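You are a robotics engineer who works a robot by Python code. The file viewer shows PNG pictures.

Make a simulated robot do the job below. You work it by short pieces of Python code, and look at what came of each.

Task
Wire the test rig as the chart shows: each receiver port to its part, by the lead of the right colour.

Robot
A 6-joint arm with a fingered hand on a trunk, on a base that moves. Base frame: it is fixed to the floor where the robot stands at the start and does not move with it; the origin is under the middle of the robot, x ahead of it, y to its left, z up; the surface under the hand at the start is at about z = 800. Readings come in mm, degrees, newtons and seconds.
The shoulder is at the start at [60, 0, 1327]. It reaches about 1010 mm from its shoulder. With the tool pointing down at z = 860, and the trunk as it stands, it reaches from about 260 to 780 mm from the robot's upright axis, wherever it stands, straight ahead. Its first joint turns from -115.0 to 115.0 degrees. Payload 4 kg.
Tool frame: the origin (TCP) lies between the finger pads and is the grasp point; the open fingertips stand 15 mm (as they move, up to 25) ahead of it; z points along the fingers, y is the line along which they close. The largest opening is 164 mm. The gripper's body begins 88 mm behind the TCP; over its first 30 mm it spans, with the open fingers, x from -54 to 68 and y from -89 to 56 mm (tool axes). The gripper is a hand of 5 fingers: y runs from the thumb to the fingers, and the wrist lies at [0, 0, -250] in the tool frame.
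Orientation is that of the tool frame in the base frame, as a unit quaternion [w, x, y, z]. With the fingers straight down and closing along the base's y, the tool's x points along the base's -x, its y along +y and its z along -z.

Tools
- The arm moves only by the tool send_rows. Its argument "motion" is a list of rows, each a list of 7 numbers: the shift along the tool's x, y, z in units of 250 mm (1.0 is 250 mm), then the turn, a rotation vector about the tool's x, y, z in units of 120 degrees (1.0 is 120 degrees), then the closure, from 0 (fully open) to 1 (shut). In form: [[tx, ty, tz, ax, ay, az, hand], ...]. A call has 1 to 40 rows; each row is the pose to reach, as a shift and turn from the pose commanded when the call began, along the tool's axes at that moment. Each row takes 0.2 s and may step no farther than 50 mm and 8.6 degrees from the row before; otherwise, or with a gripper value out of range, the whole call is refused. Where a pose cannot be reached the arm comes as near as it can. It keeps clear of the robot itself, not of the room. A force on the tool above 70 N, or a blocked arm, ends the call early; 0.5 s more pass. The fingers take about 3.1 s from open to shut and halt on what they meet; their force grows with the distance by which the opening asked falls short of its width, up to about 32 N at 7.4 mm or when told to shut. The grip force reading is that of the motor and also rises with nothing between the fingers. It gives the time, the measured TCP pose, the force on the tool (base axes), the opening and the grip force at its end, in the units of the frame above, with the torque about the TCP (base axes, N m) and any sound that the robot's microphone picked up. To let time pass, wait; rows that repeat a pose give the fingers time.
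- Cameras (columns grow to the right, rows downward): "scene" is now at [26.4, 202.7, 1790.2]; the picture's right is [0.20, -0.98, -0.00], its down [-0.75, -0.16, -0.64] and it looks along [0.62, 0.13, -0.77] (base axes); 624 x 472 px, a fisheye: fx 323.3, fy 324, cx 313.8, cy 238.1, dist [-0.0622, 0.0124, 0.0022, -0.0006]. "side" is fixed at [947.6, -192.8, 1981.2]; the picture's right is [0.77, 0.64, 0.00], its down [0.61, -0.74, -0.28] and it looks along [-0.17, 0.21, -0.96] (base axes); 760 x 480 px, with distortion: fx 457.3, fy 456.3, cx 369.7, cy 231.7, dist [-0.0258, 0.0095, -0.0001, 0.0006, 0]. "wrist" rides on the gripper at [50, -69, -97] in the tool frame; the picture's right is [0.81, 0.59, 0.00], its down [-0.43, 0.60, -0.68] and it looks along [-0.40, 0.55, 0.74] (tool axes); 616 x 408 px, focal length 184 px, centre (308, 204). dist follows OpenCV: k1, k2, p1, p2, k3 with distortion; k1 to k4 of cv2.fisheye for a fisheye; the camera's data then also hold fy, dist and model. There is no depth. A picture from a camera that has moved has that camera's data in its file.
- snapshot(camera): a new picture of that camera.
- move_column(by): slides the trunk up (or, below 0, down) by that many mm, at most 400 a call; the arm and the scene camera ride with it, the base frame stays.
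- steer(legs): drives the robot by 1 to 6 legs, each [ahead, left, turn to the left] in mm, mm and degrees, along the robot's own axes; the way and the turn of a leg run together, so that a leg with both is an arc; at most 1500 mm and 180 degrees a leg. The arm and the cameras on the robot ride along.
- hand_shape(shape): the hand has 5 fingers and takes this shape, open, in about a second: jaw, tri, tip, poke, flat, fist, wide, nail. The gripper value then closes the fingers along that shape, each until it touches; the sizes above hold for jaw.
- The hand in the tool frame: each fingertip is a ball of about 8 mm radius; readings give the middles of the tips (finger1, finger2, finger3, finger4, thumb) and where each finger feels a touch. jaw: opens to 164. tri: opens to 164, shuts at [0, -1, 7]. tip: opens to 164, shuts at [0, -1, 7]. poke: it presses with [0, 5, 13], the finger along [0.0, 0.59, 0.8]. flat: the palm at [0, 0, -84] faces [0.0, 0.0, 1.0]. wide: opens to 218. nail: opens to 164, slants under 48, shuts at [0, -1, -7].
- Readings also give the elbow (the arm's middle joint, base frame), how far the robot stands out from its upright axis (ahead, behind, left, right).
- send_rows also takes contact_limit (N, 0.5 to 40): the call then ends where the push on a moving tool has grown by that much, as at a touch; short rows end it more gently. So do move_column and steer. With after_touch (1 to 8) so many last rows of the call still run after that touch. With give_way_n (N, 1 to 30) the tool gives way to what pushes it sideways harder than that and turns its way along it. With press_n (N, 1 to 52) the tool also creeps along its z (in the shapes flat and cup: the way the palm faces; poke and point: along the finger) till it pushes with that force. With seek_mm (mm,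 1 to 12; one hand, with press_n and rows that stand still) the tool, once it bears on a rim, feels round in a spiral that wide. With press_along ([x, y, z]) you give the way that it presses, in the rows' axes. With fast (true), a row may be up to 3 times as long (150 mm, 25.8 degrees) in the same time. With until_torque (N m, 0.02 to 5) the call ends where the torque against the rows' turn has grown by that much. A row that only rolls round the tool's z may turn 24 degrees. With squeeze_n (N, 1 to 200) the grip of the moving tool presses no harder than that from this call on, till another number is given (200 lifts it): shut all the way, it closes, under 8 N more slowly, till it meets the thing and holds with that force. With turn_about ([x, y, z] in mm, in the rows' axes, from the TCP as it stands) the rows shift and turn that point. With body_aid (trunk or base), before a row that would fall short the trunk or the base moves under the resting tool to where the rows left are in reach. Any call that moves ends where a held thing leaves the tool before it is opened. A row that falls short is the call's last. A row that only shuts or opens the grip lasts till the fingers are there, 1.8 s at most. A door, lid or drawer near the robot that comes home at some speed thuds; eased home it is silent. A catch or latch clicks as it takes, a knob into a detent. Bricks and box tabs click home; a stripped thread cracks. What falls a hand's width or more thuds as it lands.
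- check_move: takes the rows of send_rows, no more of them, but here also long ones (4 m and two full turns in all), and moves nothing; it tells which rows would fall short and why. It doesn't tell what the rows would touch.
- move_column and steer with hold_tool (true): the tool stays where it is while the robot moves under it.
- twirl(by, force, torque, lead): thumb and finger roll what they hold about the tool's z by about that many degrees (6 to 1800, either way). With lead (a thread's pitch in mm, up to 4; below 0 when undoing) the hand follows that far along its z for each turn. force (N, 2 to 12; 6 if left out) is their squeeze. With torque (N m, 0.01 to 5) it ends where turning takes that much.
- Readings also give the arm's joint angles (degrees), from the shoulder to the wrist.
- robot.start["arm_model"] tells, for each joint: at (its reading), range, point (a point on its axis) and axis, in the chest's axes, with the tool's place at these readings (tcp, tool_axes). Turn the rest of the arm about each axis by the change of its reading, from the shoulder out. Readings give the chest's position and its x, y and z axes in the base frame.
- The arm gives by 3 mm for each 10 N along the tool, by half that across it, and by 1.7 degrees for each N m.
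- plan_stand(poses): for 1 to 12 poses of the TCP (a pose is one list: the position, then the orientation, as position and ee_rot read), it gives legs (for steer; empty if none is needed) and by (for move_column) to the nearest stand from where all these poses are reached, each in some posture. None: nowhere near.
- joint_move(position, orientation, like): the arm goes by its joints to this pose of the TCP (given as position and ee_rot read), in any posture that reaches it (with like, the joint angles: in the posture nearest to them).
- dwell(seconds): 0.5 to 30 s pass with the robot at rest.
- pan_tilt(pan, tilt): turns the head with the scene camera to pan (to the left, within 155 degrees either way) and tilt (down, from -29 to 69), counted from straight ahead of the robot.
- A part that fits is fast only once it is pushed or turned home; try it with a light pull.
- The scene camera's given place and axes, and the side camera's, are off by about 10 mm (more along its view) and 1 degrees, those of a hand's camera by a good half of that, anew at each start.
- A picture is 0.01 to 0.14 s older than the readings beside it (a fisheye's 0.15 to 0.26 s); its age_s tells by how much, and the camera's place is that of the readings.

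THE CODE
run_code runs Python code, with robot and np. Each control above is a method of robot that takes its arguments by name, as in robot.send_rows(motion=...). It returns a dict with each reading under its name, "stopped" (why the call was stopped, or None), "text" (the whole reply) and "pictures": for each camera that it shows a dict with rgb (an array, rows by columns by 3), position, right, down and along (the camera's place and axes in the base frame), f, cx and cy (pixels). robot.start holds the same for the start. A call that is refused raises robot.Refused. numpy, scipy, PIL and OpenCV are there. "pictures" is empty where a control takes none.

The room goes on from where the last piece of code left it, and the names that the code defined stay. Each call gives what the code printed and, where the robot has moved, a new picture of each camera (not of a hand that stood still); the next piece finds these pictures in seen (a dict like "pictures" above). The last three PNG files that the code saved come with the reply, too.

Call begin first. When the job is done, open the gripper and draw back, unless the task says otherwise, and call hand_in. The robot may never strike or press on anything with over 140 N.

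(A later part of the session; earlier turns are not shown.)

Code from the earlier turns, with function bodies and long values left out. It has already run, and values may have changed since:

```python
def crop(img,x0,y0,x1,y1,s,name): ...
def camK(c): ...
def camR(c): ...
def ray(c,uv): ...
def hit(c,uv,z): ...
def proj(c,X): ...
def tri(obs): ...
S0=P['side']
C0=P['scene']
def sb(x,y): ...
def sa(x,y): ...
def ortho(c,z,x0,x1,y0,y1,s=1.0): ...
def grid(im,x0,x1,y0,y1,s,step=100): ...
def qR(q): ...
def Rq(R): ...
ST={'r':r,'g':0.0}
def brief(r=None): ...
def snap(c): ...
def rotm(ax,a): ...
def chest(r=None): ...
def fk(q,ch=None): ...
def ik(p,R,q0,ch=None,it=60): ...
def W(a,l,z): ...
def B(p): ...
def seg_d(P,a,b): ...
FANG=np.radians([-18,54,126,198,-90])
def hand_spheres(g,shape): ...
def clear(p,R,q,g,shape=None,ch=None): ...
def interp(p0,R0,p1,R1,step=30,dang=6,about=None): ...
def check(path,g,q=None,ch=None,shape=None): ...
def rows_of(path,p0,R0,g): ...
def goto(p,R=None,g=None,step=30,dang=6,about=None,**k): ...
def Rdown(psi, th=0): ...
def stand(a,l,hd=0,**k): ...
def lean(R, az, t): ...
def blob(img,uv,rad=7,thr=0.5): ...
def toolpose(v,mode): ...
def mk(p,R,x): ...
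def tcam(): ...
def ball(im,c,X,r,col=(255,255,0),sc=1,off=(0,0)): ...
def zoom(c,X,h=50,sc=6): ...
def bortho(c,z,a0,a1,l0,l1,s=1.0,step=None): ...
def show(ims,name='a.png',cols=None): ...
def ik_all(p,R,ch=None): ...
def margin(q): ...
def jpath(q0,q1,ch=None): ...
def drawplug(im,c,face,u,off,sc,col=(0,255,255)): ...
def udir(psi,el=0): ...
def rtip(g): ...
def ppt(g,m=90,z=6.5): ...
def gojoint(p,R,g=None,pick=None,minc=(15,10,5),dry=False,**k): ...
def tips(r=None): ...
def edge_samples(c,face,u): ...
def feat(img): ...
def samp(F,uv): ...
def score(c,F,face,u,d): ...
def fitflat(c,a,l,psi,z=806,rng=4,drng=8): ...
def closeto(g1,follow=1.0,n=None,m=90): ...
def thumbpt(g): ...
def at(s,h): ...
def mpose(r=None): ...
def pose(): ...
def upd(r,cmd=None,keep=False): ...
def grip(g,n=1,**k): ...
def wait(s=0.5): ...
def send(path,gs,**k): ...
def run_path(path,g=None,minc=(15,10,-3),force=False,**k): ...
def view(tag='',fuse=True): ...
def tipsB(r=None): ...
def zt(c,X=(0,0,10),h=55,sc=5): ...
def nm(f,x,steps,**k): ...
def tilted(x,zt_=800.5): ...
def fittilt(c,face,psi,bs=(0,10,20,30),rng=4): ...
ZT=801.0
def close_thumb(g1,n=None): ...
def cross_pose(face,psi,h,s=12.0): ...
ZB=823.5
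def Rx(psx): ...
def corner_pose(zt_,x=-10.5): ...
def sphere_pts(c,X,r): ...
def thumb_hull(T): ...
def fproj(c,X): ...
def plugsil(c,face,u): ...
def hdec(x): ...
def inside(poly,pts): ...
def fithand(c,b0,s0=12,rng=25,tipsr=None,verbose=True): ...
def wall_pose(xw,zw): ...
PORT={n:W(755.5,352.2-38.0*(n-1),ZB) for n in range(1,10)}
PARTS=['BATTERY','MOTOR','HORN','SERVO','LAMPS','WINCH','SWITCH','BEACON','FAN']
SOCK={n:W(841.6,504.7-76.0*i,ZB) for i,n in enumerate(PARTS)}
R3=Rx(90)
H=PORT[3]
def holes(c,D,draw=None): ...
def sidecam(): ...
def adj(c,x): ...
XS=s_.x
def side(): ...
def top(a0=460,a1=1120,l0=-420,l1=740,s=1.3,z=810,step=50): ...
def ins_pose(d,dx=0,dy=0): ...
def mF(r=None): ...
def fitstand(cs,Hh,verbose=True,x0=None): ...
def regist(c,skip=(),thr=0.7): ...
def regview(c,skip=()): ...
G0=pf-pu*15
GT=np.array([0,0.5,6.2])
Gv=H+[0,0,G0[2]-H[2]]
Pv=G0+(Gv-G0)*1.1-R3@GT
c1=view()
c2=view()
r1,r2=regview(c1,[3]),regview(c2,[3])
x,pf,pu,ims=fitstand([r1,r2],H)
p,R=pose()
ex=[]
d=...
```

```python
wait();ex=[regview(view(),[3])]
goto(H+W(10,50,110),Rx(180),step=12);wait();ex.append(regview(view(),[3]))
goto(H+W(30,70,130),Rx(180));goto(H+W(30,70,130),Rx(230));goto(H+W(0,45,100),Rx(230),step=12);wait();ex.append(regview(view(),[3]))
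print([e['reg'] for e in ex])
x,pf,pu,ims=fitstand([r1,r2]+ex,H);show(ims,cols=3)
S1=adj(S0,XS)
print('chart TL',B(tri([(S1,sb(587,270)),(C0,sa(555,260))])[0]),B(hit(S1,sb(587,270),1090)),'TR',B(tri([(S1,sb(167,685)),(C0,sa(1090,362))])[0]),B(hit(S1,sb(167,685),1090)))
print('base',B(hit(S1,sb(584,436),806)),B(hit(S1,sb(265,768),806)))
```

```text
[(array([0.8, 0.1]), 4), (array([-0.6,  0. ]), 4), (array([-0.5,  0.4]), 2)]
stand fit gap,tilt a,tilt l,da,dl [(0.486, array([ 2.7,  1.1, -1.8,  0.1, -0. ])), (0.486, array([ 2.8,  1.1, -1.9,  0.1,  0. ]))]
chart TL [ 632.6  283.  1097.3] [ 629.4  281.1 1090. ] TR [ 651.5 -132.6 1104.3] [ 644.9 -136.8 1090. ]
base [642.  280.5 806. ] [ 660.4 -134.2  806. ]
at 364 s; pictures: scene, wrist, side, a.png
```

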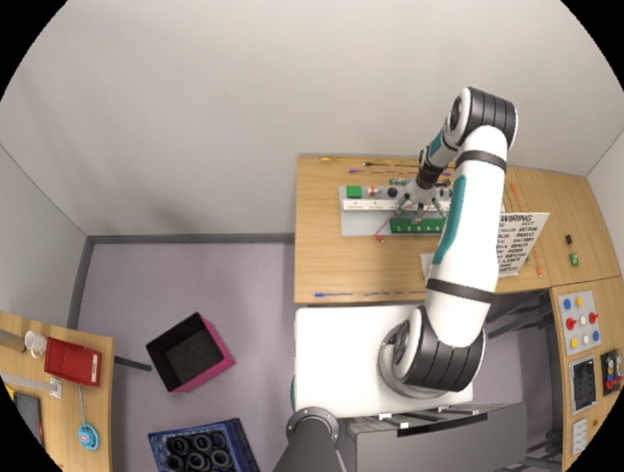

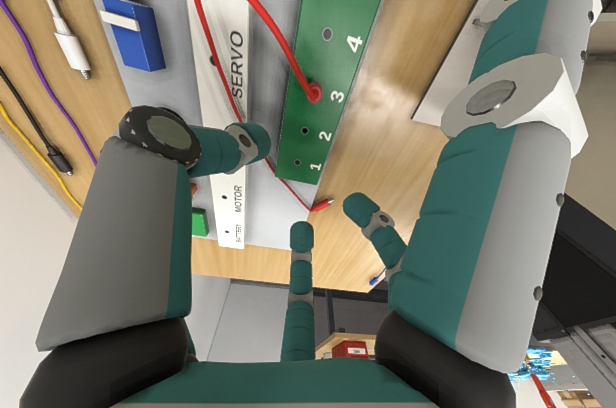

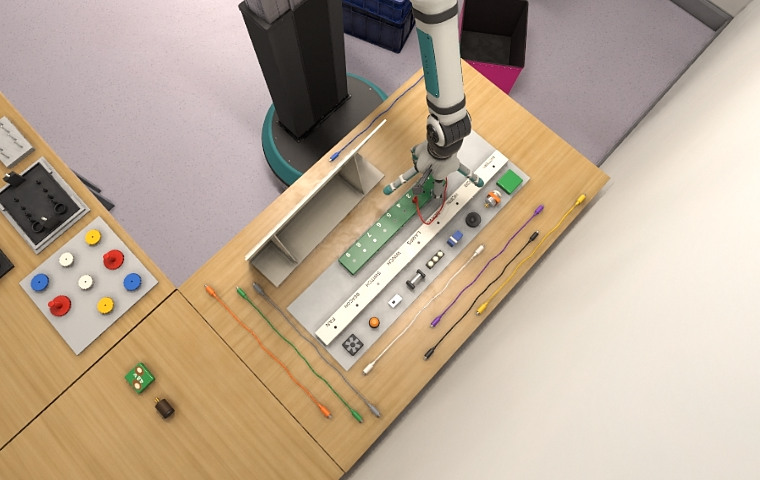

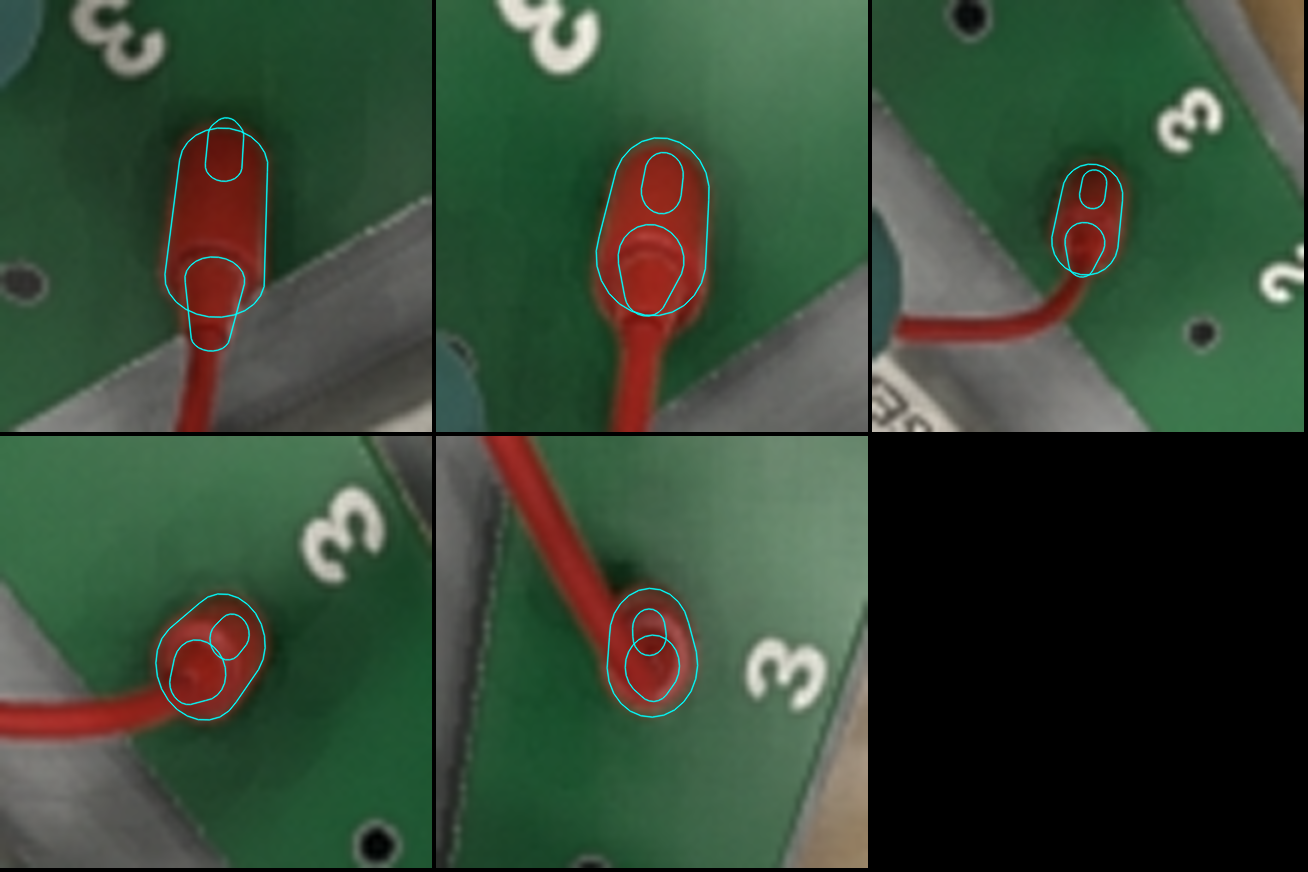

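```python
goto(W(755,330,1000),Rx(200));goto(W(690,470,960),Rx(165));
goto(W(690,465,890),Rx(165),step=15);wait();c=view()
show([bortho(c,806,620,820,360,560,4,20)])
```

```text
at 370 s; pictures: scene, wrist, side, a.png
```

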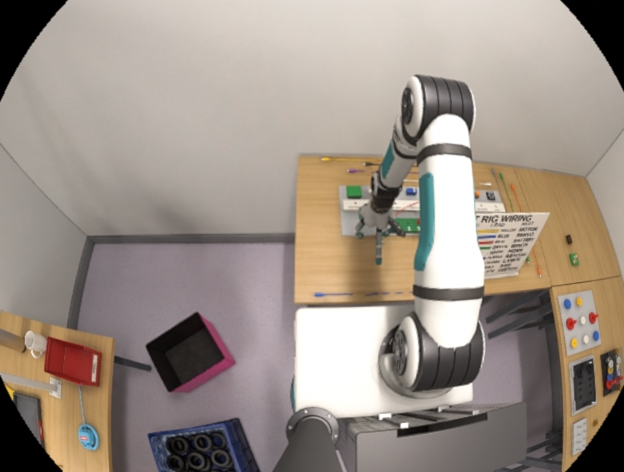

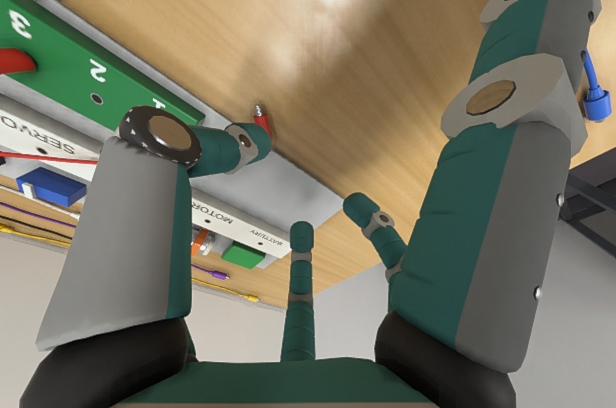

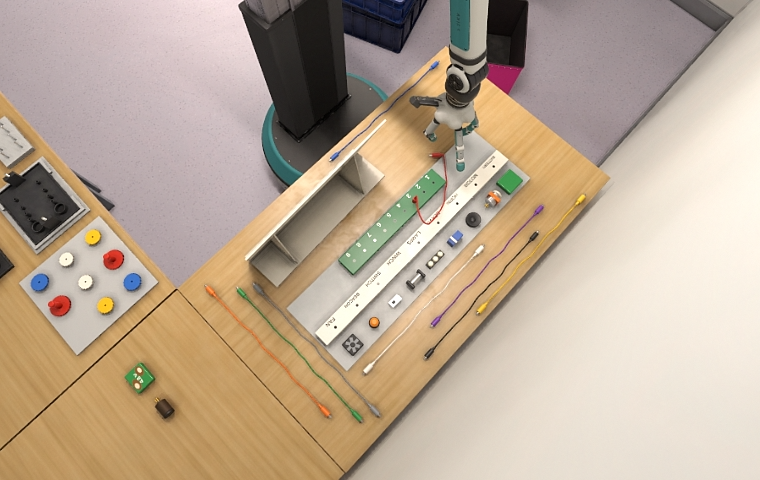

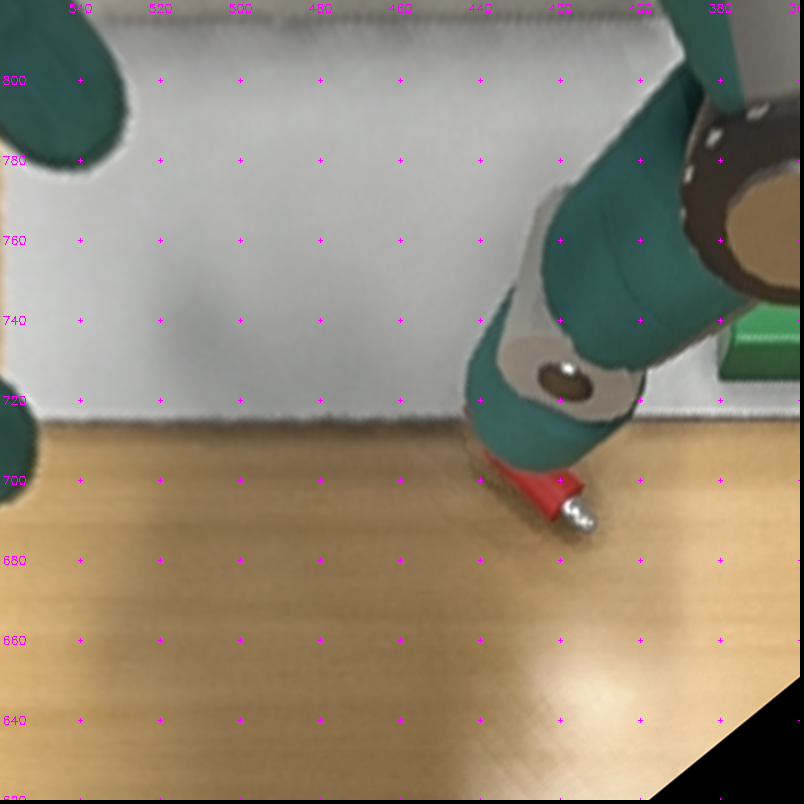

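```python
BOX=[(724.5,779,20,380,823.5),(814,858,-149,550,823.5),(716,938,-160,562,803.5)]
for n,(hw,hl,zt_) in zip(PARTS,[(24,29,824),(20,30,836),(21,21,824),(12,25,838),(10,29,824),(15,27,832),(11,18,832),(15,15,838),(21,21,822)]):
    l=B(SOCK[n])[1];BOX.append((899-hw,899+hw,l-hl,l+hl,zt_))
PLUGGED={3:'red'}
def d_rig(P):
    Q=B(P);d=np.full(len(Q),1e9)
    for a0,a1,l0,l1,zt_ in BOX:
        e=np.c_[np.maximum(a0-Q[:,0],Q[:,0]-a1),np.maximum(l0-Q[:,1],Q[:,1]-l1),Q[:,2]-zt_]
        d=np.minimum(d,np.linalg.norm(np.maximum(e,0),axis=1)+np.minimum(e.max(1),0))
    for k in PLUGGED:
        X=(PORT|SOCK)[k];d=np.minimum(d,seg_d(P,X,X+[0,0,24])-6);d=np.minimum(d,seg_d(P,X,X+[0,0,40])-3)
    return np.minimum(d,Q[:,2]-801)
def fingers(g,sq=False):
    # spheres of the pinching fingers and of the two spread fingers (sq: drawn in by the squeeze)
    pin_=[];spl=[]
    for i,a in enumerate(FANG):
        d=np.array([np.cos(a),np.sin(a),0])
        if i in(0,3):
            ch=[(97,3),(99,-20),(82,-52),(46,-100)] if sq else [(118,-10),(103,-28),(83,-55),(46,-100)];L=spl
        else:
            rt=max(13.5,rtip(g));ch=[(rt,6.5),(rt+max(4,18-0.2*(rt-13.5)),-10),(max(52,rt*0.6+36),-42),(46,-100)];L=pin_
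        for k in range(3):
            for t in (0,0.5):
                rr=ch[k][0]*(1-t)+ch[k+1][0]*t;zz=ch[k][1]*(1-t)+ch[k+1][1]*t;L.append([*(d*rr+[0,0,zz]),9 if k==0 else 10.5])
    return np.array(pin_),np.array(spl)
def rigclear(p,R,g,sq):
    a,b=fingers(g,sq);return np.array([(d_rig(S[:,:3]@R.T+p)-S[:,3]).min() for S in (a,b)])
goto(W(700,430,900),Rx(225));goto(W(703,427,850),Rx(225),step=10,g=0.72);wait();c=view()
face,psi,sc=fitflat(c,694,418,225,rng=4,drng=16);u=udir(psi);print(B(face),psi,sc)
im,off=zoom(c,face-10*u,50,6);drawplug(im,c,face,u,off,6)
show([im,bortho(c,806,660,760,380,480,6,10)])
for t in (0,3,5):
    R=lean(Rx(psi),psi+180,t);p=face-12*u+[0,0,4.5]-R@np.array([0,-1.4,6.7]);print(t,rigclear(p,R,0.82,False),rigclear(p,R,1,True))
```

```text
[695.2 420.1 806. ] 226.05189279783266 0.25237337977565194
0 [-1.8 -0.8] [-0.9  1.7]
3 [-1.8  3.5] [-0.9 -0.6]
5 [-1.8  6.9] [-0.9 -3.9]
at 374 s; pictures: scene, wrist, side, a.png
```

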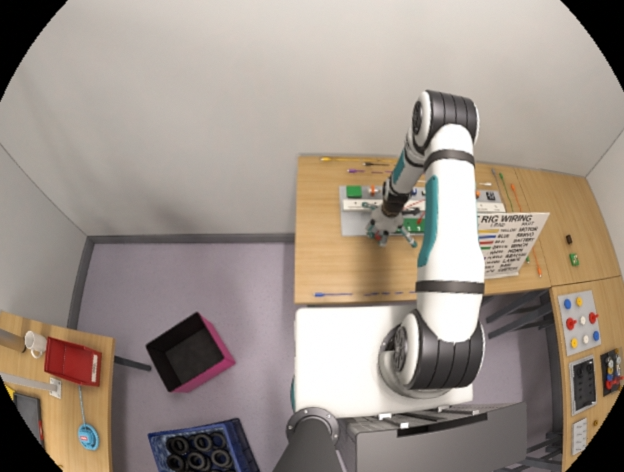

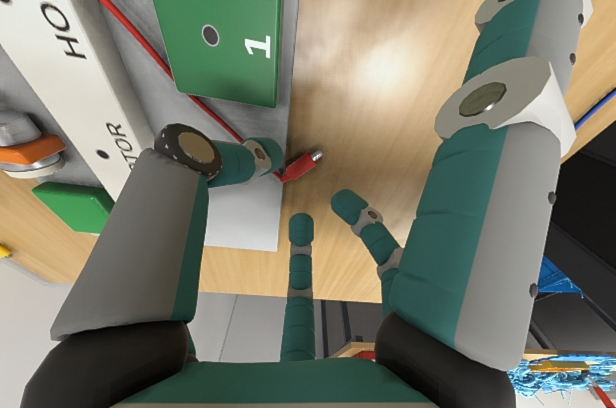

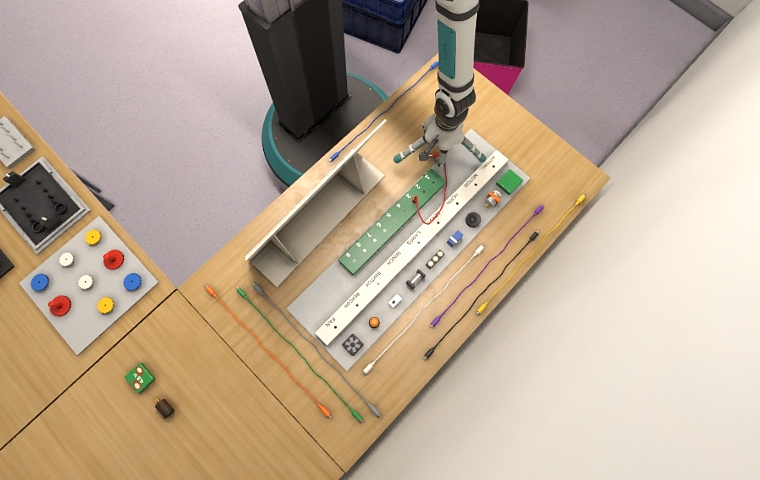

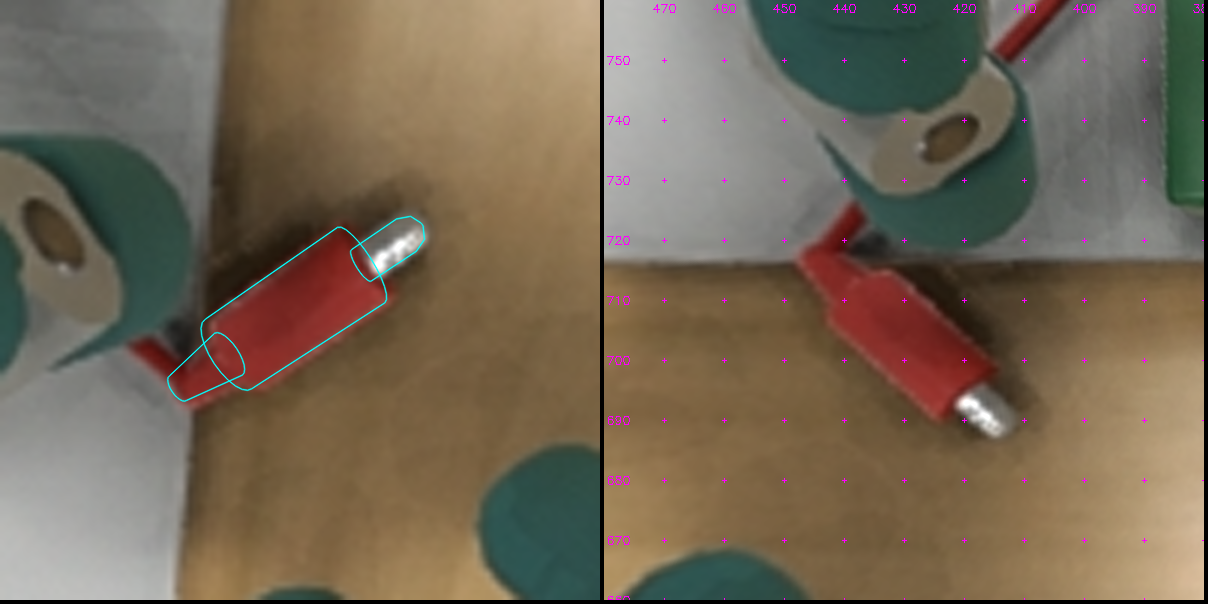

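```python
def touched(r=None):
    t=(r or ST['r']).get('touch') or [None]*5;return [t[i] is not None for i in (1,2,4)]
def held(r=None):
    r=r or ST['r'];return 6<r['finger_gap']<16 and r['finger_force']>1.5
def grasp(face,psi,flip=False,tilt=0,roll=0,s=12.5,g=0.82,zt_=None,sq=4):
    u=udir(psi);R=Rx(psi+(180 if flip else 0))
    if tilt: R=lean(R,psi+180,tilt)
    if roll: R=lean(R,psi+90,roll)
    zt_=ZT if zt_ is None else zt_
    P_=lambda h:np.r_[(face-s*u)[:2],zt_+h]-R@np.array([0,-1.4,6.5])
    goto(P_(26),R,g=g,step=8);grip(g,2,squeeze_n=200)
    goto(P_(15),R,step=4)
    r=goto(P_(5),R,step=1.2,contact_limit=2.5,minc=(10,5,-10))
    hz=tipsB()[[1,2,4],2]
    if hz.min()>zt_+11.5:
        p,_=pose();goto(p-[0,0,5],R,step=1.0,contact_limit=3,minc=(10,5,-12));hz=tipsB()[[1,2,4],2]
    print('tips down at',hz);ims=[zt(view(fuse=False),h=42,sc=5)]
    p,R=pose();send([(p-[0,0,0.8],R)],g)
    grip(1.0,4,squeeze_n=sq);tips()
    p,R=pose();r=goto(p+[0,0,20],R,step=4);tips()
    c=view();x,f_,u_,im=fithand(c,180 if flip else 0,rng=7);ims.append(im)
    return x,ims
x,ims=grasp(face,psi,tilt=2,roll=2);show(ims)
```

```text
STOPPED stopped in row 4: the force on the tool changed by as much as was asked; the commanded pose now lies on the row's line, as far along as the tool got
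STOPPED stopped in row 4: the force on the tool changed by as much as was asked; the commanded pose now lies on the row's line, as far along as the tool got
tips down at [813.4 813.5 815.5]
gap 6.9 ff 3.8 F [-0.1, -0.4, 3.2] tips [[105.1, -33.9, -3.8], [7.0, 9.1, 5.8], [-6.0, 10.4, 7.5], [-104.0, -34.8, -3.2], [-0.2, -10.9, 5.9]] touch [None, [4.7, 5.9, 9.5], [-5.1, 5.0, 9.1], None, [0.2, -5.9, 10.2]] stop None
STOPPED stopped in row 4: the held thing left the tool; the commanded pose is now the measured one
gap 0.0 ff 3.6 F [-0.6, 0.0, 2.1] tips [[113.0, -35.6, -10.0], [7.4, 6.7, 8.2], [-5.5, 5.8, 10.7], [-112.1, -36.4, -10.2], [-0.4, -7.3, 6.4]] touch [None, None, [-2.9, 2.9, 11.7], None, None] stop stopped in row 4: the held thing left the tool; the commanded pose is now the measured one
fit [(0.083, array([ -4.1, -18.9,  -8. ,  14.9,   3. ])), (0.081, array([  1. , -21.1,  -8.2,  13.6,   2.8])), (0.075, array([-13. ,  -4.6,  -9.3,  18.3,   5.1]))] tip [22.9 -6.3 -3.2]
at 383 s; pictures: scene, wrist, side, a.png
```

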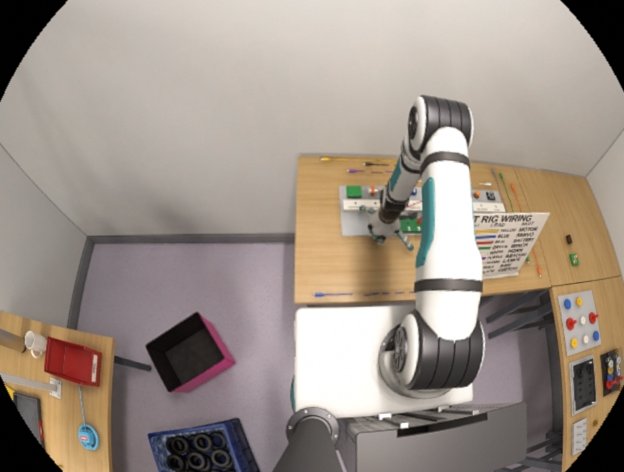

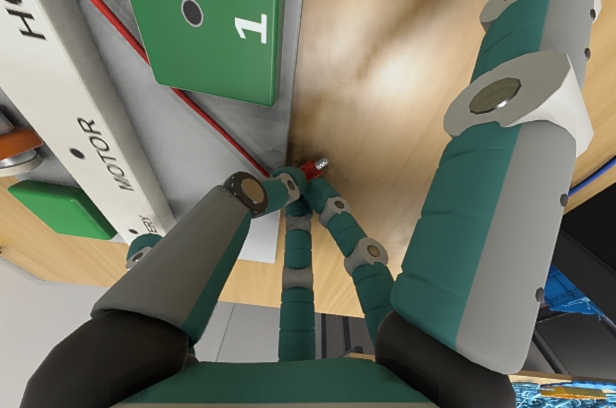

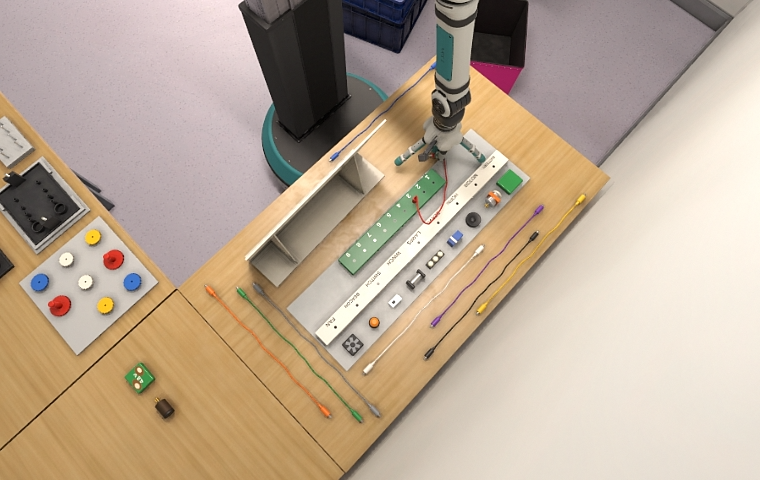

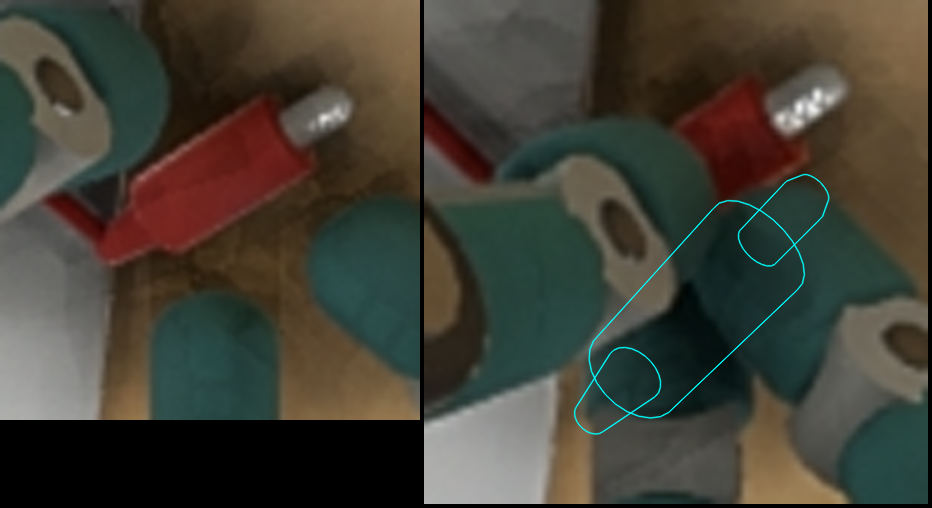

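```python
BOX[2]=(716,938,-160,562,805.5)
grip(0.74,3,squeeze_n=200)
def look_flat(face,psi,flip=False,h=42,rng=4,drng=8,z=806,g=0.72):
    R=Rx(psi+(180 if flip else 0));mid=face-12*udir(psi)
    goto(np.r_[mid[:2],z+h]-R@np.array([0,7,0]),R,step=12,g=g);wait();c=view()
    face,psi,sc=fitflat(c,*B(face)[:2],psi,z=z,rng=rng,drng=drng);print('plug',B(face),round(psi,1),round(sc,3))
    im,off=zoom(c,face-10*udir(psi),42,5);drawplug(im,c,face,udir(psi),off,5)
    return face,psi,im
face,psi,im=look_flat(face,psi);ims=[im]
u=udir(psi);R=Rx(psi);P_=lambda h:np.r_[(face-12*u)[:2],ZT+h]-R@np.array([0,-1.4,6.5])
goto(P_(24),R,g=0.87,step=8);grip(0.87,2);goto(P_(15),R,step=3)
d=udir(160)
goto(P_(14)+d*10,R,step=2);goto(P_(11.5)+d*18,R,step=2);goto(P_(11.5)+d*38,R,step=3);tips()
grip(0.74,2);p,R=pose();goto(p+[0,0,20],R,step=6)
face,psi,im=look_flat(face+d*34,psi,rng=10,drng=24);ims.append(im);show(ims)
```

```text
plug [694.7 419.2 806. ] 230.7 0.256
gap 22.9 ff 0.0 F [0.4, -0.1, 0.3] tips [[113.1, -37.3, -10.8], [10.3, 15.2, 5.9], [-11.3, 14.8, 5.6], [-110.4, -36.4, -8.3], [0.4, -18.9, 6.1]] touch None stop None
plug [673.  441.9 806. ] 190.0 0.278
at 397 s; pictures: scene, wrist, side, a.png
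```

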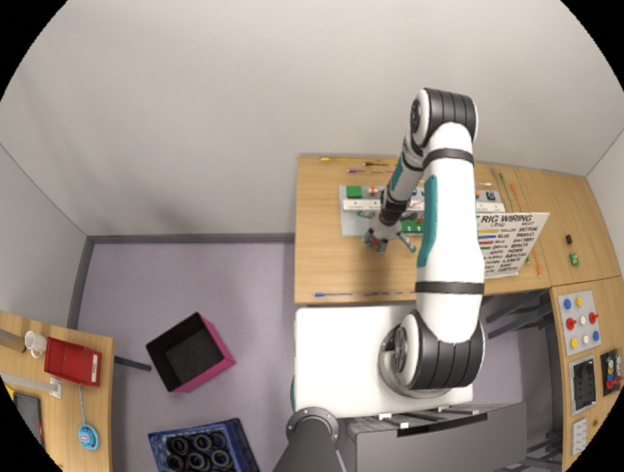

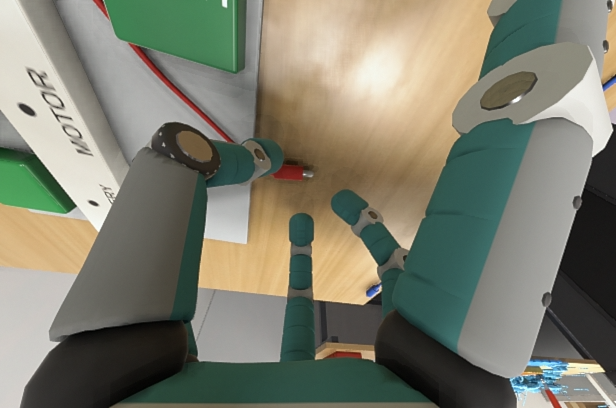

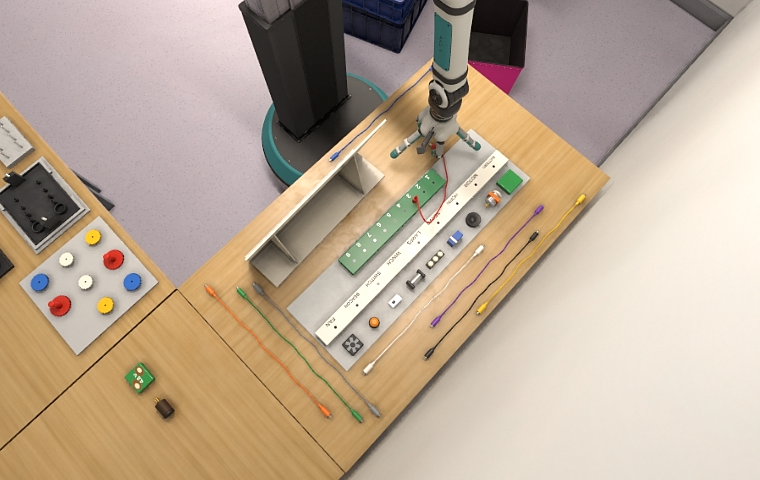

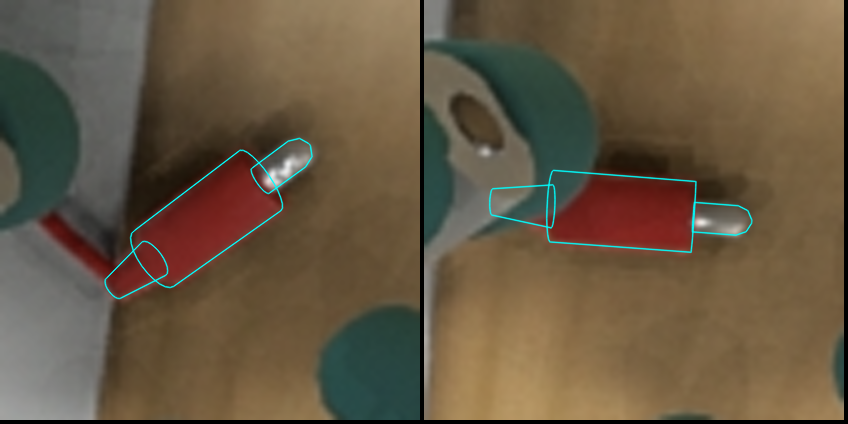

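```python
face,psi,im=look_flat(face,psi)
R=Rx(psi);p=face-12*udir(psi)+[0,0,4.5]-R@np.array([0,-1.4,6.7]);print(rigclear(p,R,0.82,False),rigclear(p,R,1,True))
x,ims=grasp(face,psi,tilt=1);show([im]+ims)
```

```text
plug [674.5 441.  806. ] 188.9 0.274
[0.7 2.9] [ 0.7 -0.3]
STOPPED stopped in row 8: the force on the tool changed by as much as was asked; the commanded pose now lies on the row's line, as far along as the tool got
tips down at [808.6 810.6 808.4]
gap 10.6 ff 4.2 F [-1.6, -0.5, 4.8] tips [[110.9, -36.2, -9.0], [8.6, 10.4, 5.1], [-8.0, 11.5, 7.2], [-112.3, -36.4, -11.1], [0.2, -12.8, 6.7]] touch [None, [6.0, 4.7, 8.1], [-5.9, 5.3, 8.6], None, [1.6, -10.9, 13.2]] stop None
gap 10.6 ff 4.0 F [0.6, -0.3, -0.2] tips [[99.9, -31.4, 0.7], [8.6, 10.4, 5.1], [-8.0, 11.5, 7.2], [-103.9, -34.6, -3.3], [0.2, -12.8, 6.7]] touch [None, [6.0, 6.2, 8.4], [-7.0, 4.6, 9.1], None, [0.0, -7.3, 7.4]] stop None
fit [(0.28, array([-4.2, -0.2,  4.2, 13.2,  0.5])), (0.28, array([-4.1, -0.2,  4.4, 13. ,  0.7])), (0.28, array([-5.9, -1.6,  3.7, 13.6,  0.4]))] tip [23.4 -0.8  9. ]
at 407 s; pictures: scene, wrist, side, a.png
```

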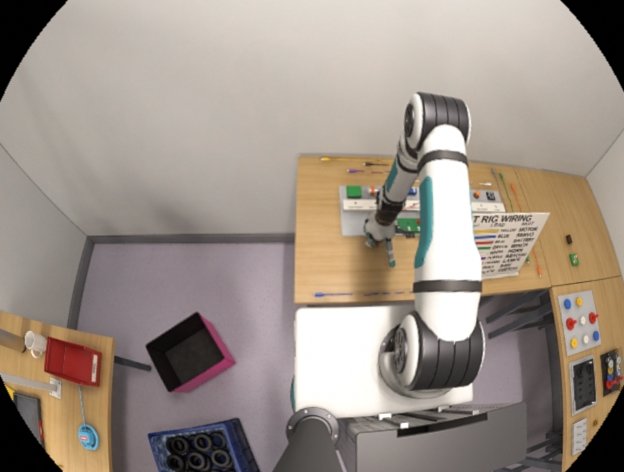

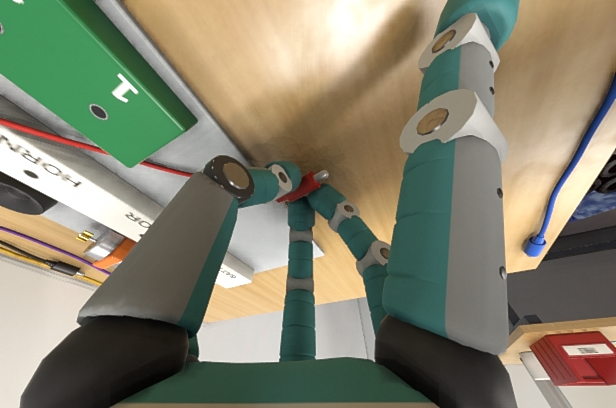

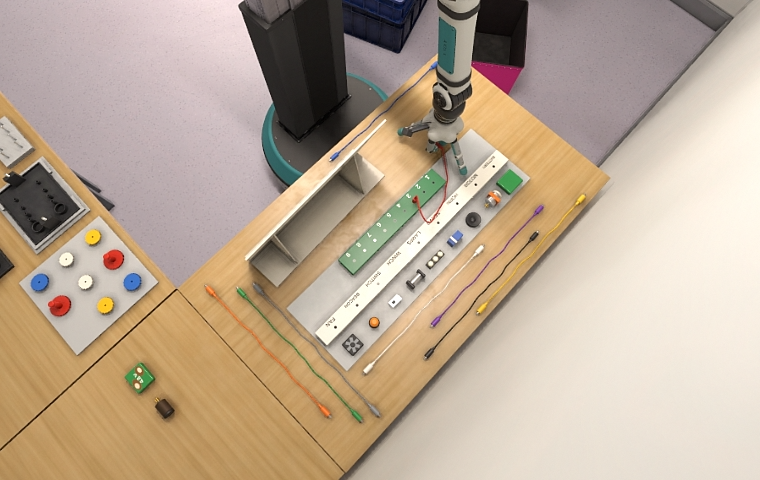

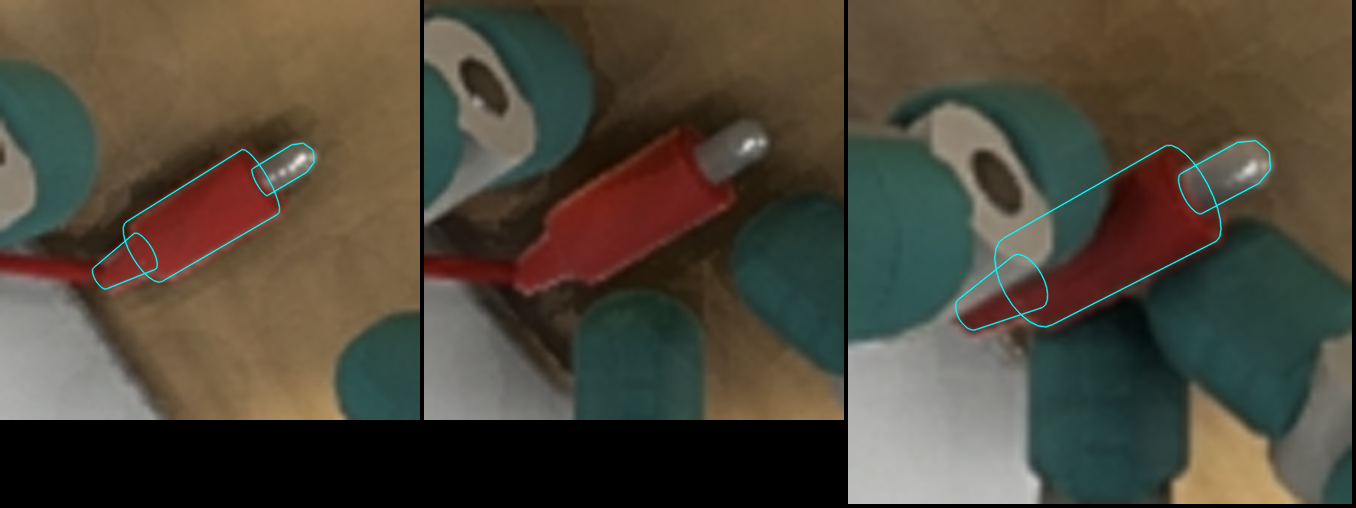

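```python
def reg_now(skip=()):
    wait();c=view();c2=regview(c,list(PLUGGED)+list(skip));d=c2['p']-c['p']
    if c2['reg'][1]>=1 and np.linalg.norm(d)<3.5: ST['cmd']=(c2['p'],c2['R'])
    else: c2=c
    print('reg',c2.get('reg'));return c2
def pivot(apex,psx,s,zend=3.5,up=45,R=None,sgn=1):
    R1=Rx(psx) if R is None else R;xc=-min(10.5,24-s-1.3)*sgn
    cp=lambda z_:(apex-R1@np.array([xc,-1.2,z_]),R1)
    goto(*cp(up),step=15,dang=5);goto(*cp(24),step=7);reg_now()
    print('rig clear at the end',rigclear(*cp(zend),1,True))
    goto(*cp(18),step=3);r=goto(*cp(zend),step=1.2,contact_limit=12,minc=(10,5,-10));tips()
    p,_=pose();goto(p+[0,0,12],R1,step=3);goto(*cp(up),step=9)
    c=view();x,f_,u_,im=fithand(c,48 if sgn>0 else 132,s0=s,rng=21);return x,im
def sweep(wall,psx,x,xend=0.0,up=45,R=None,sgn=1):
    R2=Rx(psx) if R is None else R;f_,u_=hdec(x);hc=f_+7.5*u_
    wp=lambda xw,zw:(wall-R2@np.array([xw*sgn,0,zw]),R2)
    x0=hc[0]*sgn+6.5;z0=float(np.clip(hc[2]-3,17.8,20))
    goto(*wp(x0,up),step=15,dang=5);goto(*wp(x0,28),step=7);reg_now()
    print('hc',hc,'z0',z0,'rig clear',rigclear(*wp(x0,z0),1,True),rigclear(*wp(xend,23),1,True))
    goto(*wp(x0,z0),step=3);path=[];cur=wp(x0,z0)
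    zf=6.5+x[3]+3.5
    for w_ in [(max(12,x0-7),z0+0.7),(7,min(zf,z0+2.5)),(xend,zf)]:
        path+=interp(*cur,*wp(*w_),step=1.3);cur=wp(*w_)
    r=run_path(path,contact_limit=8,minc=(10,5,-10));tips()
    if r['stopped']: print(r['stopped'])
    goto(*wp(xend+2.5,zf+1),step=2);goto(*wp(xend+2.5,up+8),step=8)
    c=view();x,f_,u_,im=fithand(c,86 if sgn>0 else 94,s0=x[3],rng=14);return x,im
p,R=pose();goto(p+[0,0,25],R,step=10)
x,im1=pivot(W(724.5,380,ZB),163,x[3])
x,im2=sweep(W(779,366,ZB),180,x)
show([im1,im2])
```

```text
reg (array([0.8, 0.5]), 3)
rig clear at the end [3.1 7.2]
gap 10.6 ff 3.7 F [0.0, 0.3, 2.0] tips [[99.9, -31.4, 0.7], [7.2, 9.5, 6.1], [-8.5, 9.8, 6.3], [-103.9, -34.6, -3.3], [-0.6, -10.7, 6.0]] touch [None, [6.2, 5.2, 6.8], [-5.0, 6.3, 5.0], None, [0.0, -5.9, 6.2]] stop None
fit [(0.324, array([67.8, -3.1, -0.3, 14.6,  1.8])), (0.324, array([70.1,  0.1,  0.4, 15.7,  2. ])), (0.323, array([67.7, -3. ,  0.3, 15.2,  2.3]))] tip [ 9.6 -0.8 29.1]
reg (array([-0. ,  0.1]), 2)
hc [ 8.6 -0.7 26.8] z0 20.0 rig clear [6.3 7.5] [ 7.5 11.6]
gap 9.6 ff 3.4 F [0.2, -0.1, -0.1] tips [[101.6, -32.3, -1.6], [7.2, 9.5, 6.1], [-6.3, 8.4, 6.0], [-101.8, -33.5, -2.3], [-0.6, -10.7, 6.0]] touch [None, [3.8, 6.5, 5.5], [-2.3, 4.6, 6.5], None, [-0.3, -7.1, 6.0]] stop None
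fit [(0.261, array([106.2,   3. ,  -0.1,  11.6,   1.1])), (0.257, array([104.1,  -1.8,  -0.1,  14. ,   1.1])), (0.191, array([104.5,  -0.5,  -0.2,   8.5,   0.9]))] tip [-5.9  0.9 27.2]
at 427 s; pictures: scene, wrist, side, a.png
```

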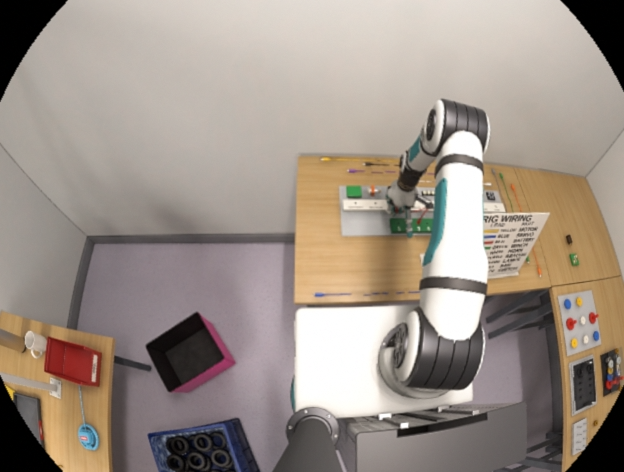

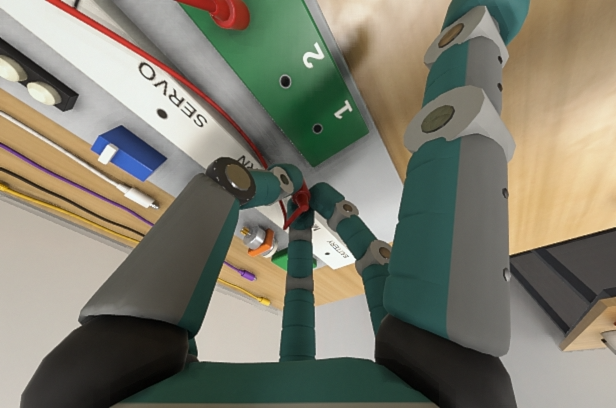

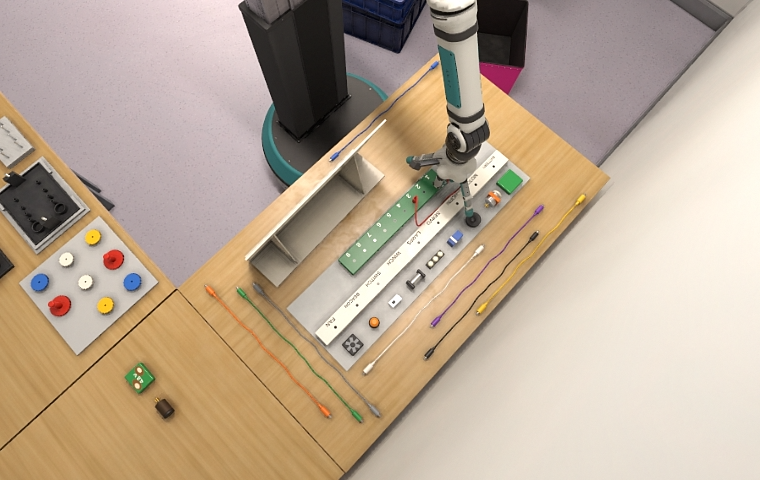

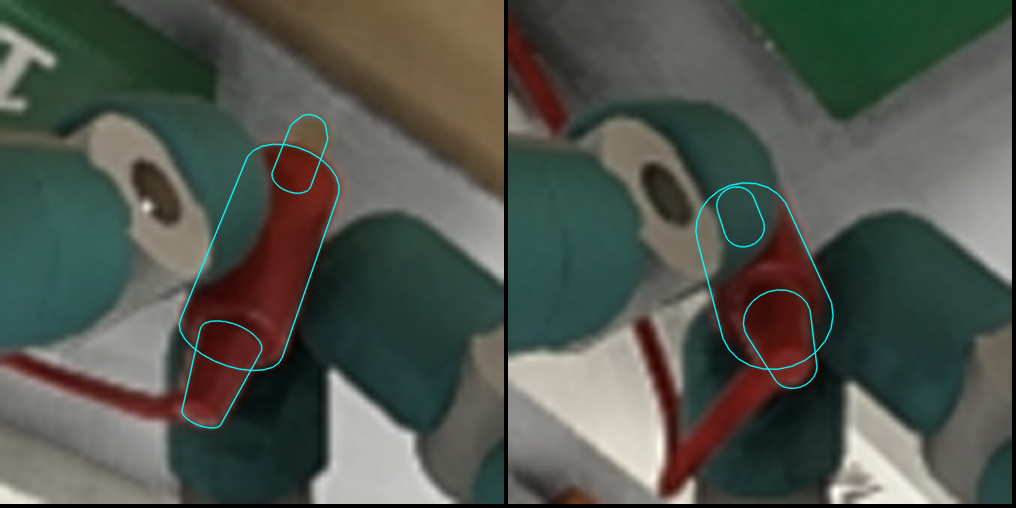

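```python
R2=Rx(180);wall=W(814,372,ZB)
wp=lambda xw,zw:(wall-R2@np.array([xw,0,zw]),R2)
goto(*wp(-16,45),step=10);goto(*wp(-16,30),step=6);reg_now();goto(*wp(-16,24.5),step=3)
ims=[]
for xw in (-2,3):
    goto(*wp(xw,24),step=1.3,contact_limit=8);tips();c=view(fuse=False);x,f_,u_,im=fithand(c,85,s0=15,rng=14);ims.append(im)
goto(*wp(0,26),step=2);goto(*wp(0,55),step=8);c=view();x,f_,u_,im=fithand(c,75,s0=15,rng=14);ims.append(im)
show(ims)
```

```text
reg (array([-0. ,  1.1]), 2)
gap 9.6 ff 3.1 F [-1.7, -0.5, 0.1] tips [[101.6, -32.3, -1.6], [7.2, 9.5, 6.1], [-6.3, 8.4, 6.0], [-101.8, -33.5, -2.3], [-0.6, -10.7, 6.0]] touch [None, [2.0, 6.2, 6.7], [-2.0, 4.6, 6.2], None, [-0.3, -7.2, 6.0]] stop None
fit [(0.277, array([97. ,  1.2, -0.1, 13.6,  1.2])), (0.273, array([97. ,  0.5, -0.2, 13.5,  1. ])), (0.254, array([96.2, -0.2, -0.9, 11.7,  0.1]))] tip [-2.8  0.4 29.9]
gap 9.6 ff 3.4 F [-0.8, -0.1, -0.9] tips [[101.6, -32.3, -1.6], [7.2, 9.5, 6.1], [-6.3, 8.4, 6.0], [-101.8, -33.5, -2.3], [-0.6, -10.7, 6.0]] touch [None, [3.4, 6.6, 6.2], [-2.1, 5.2, 5.9], None, [0.1, -6.9, 6.2]] stop None
fit [(0.293, array([85.6, -0.6, -0.7, 16. ,  0.8])), (0.293, array([85.4, -0.3, -0.9, 15.5,  0.4])), (0.278, array([85.8, -1.1, -1.3, 13.7,  0.3]))] tip [ 2.7 -0.8 32.4]
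fit [(0.29, array([93.9,  2.3, -0.6, 12.8,  0.9])), (0.274, array([89.7, -2.6, -0.8, 14.7,  0.8])), (0.269, array([87.1, -5.7, -1.2, 13.4,  0. ]))] tip [-1.   0.5 29.3]
at 436 s; pictures: scene, wrist, side, a.png
```

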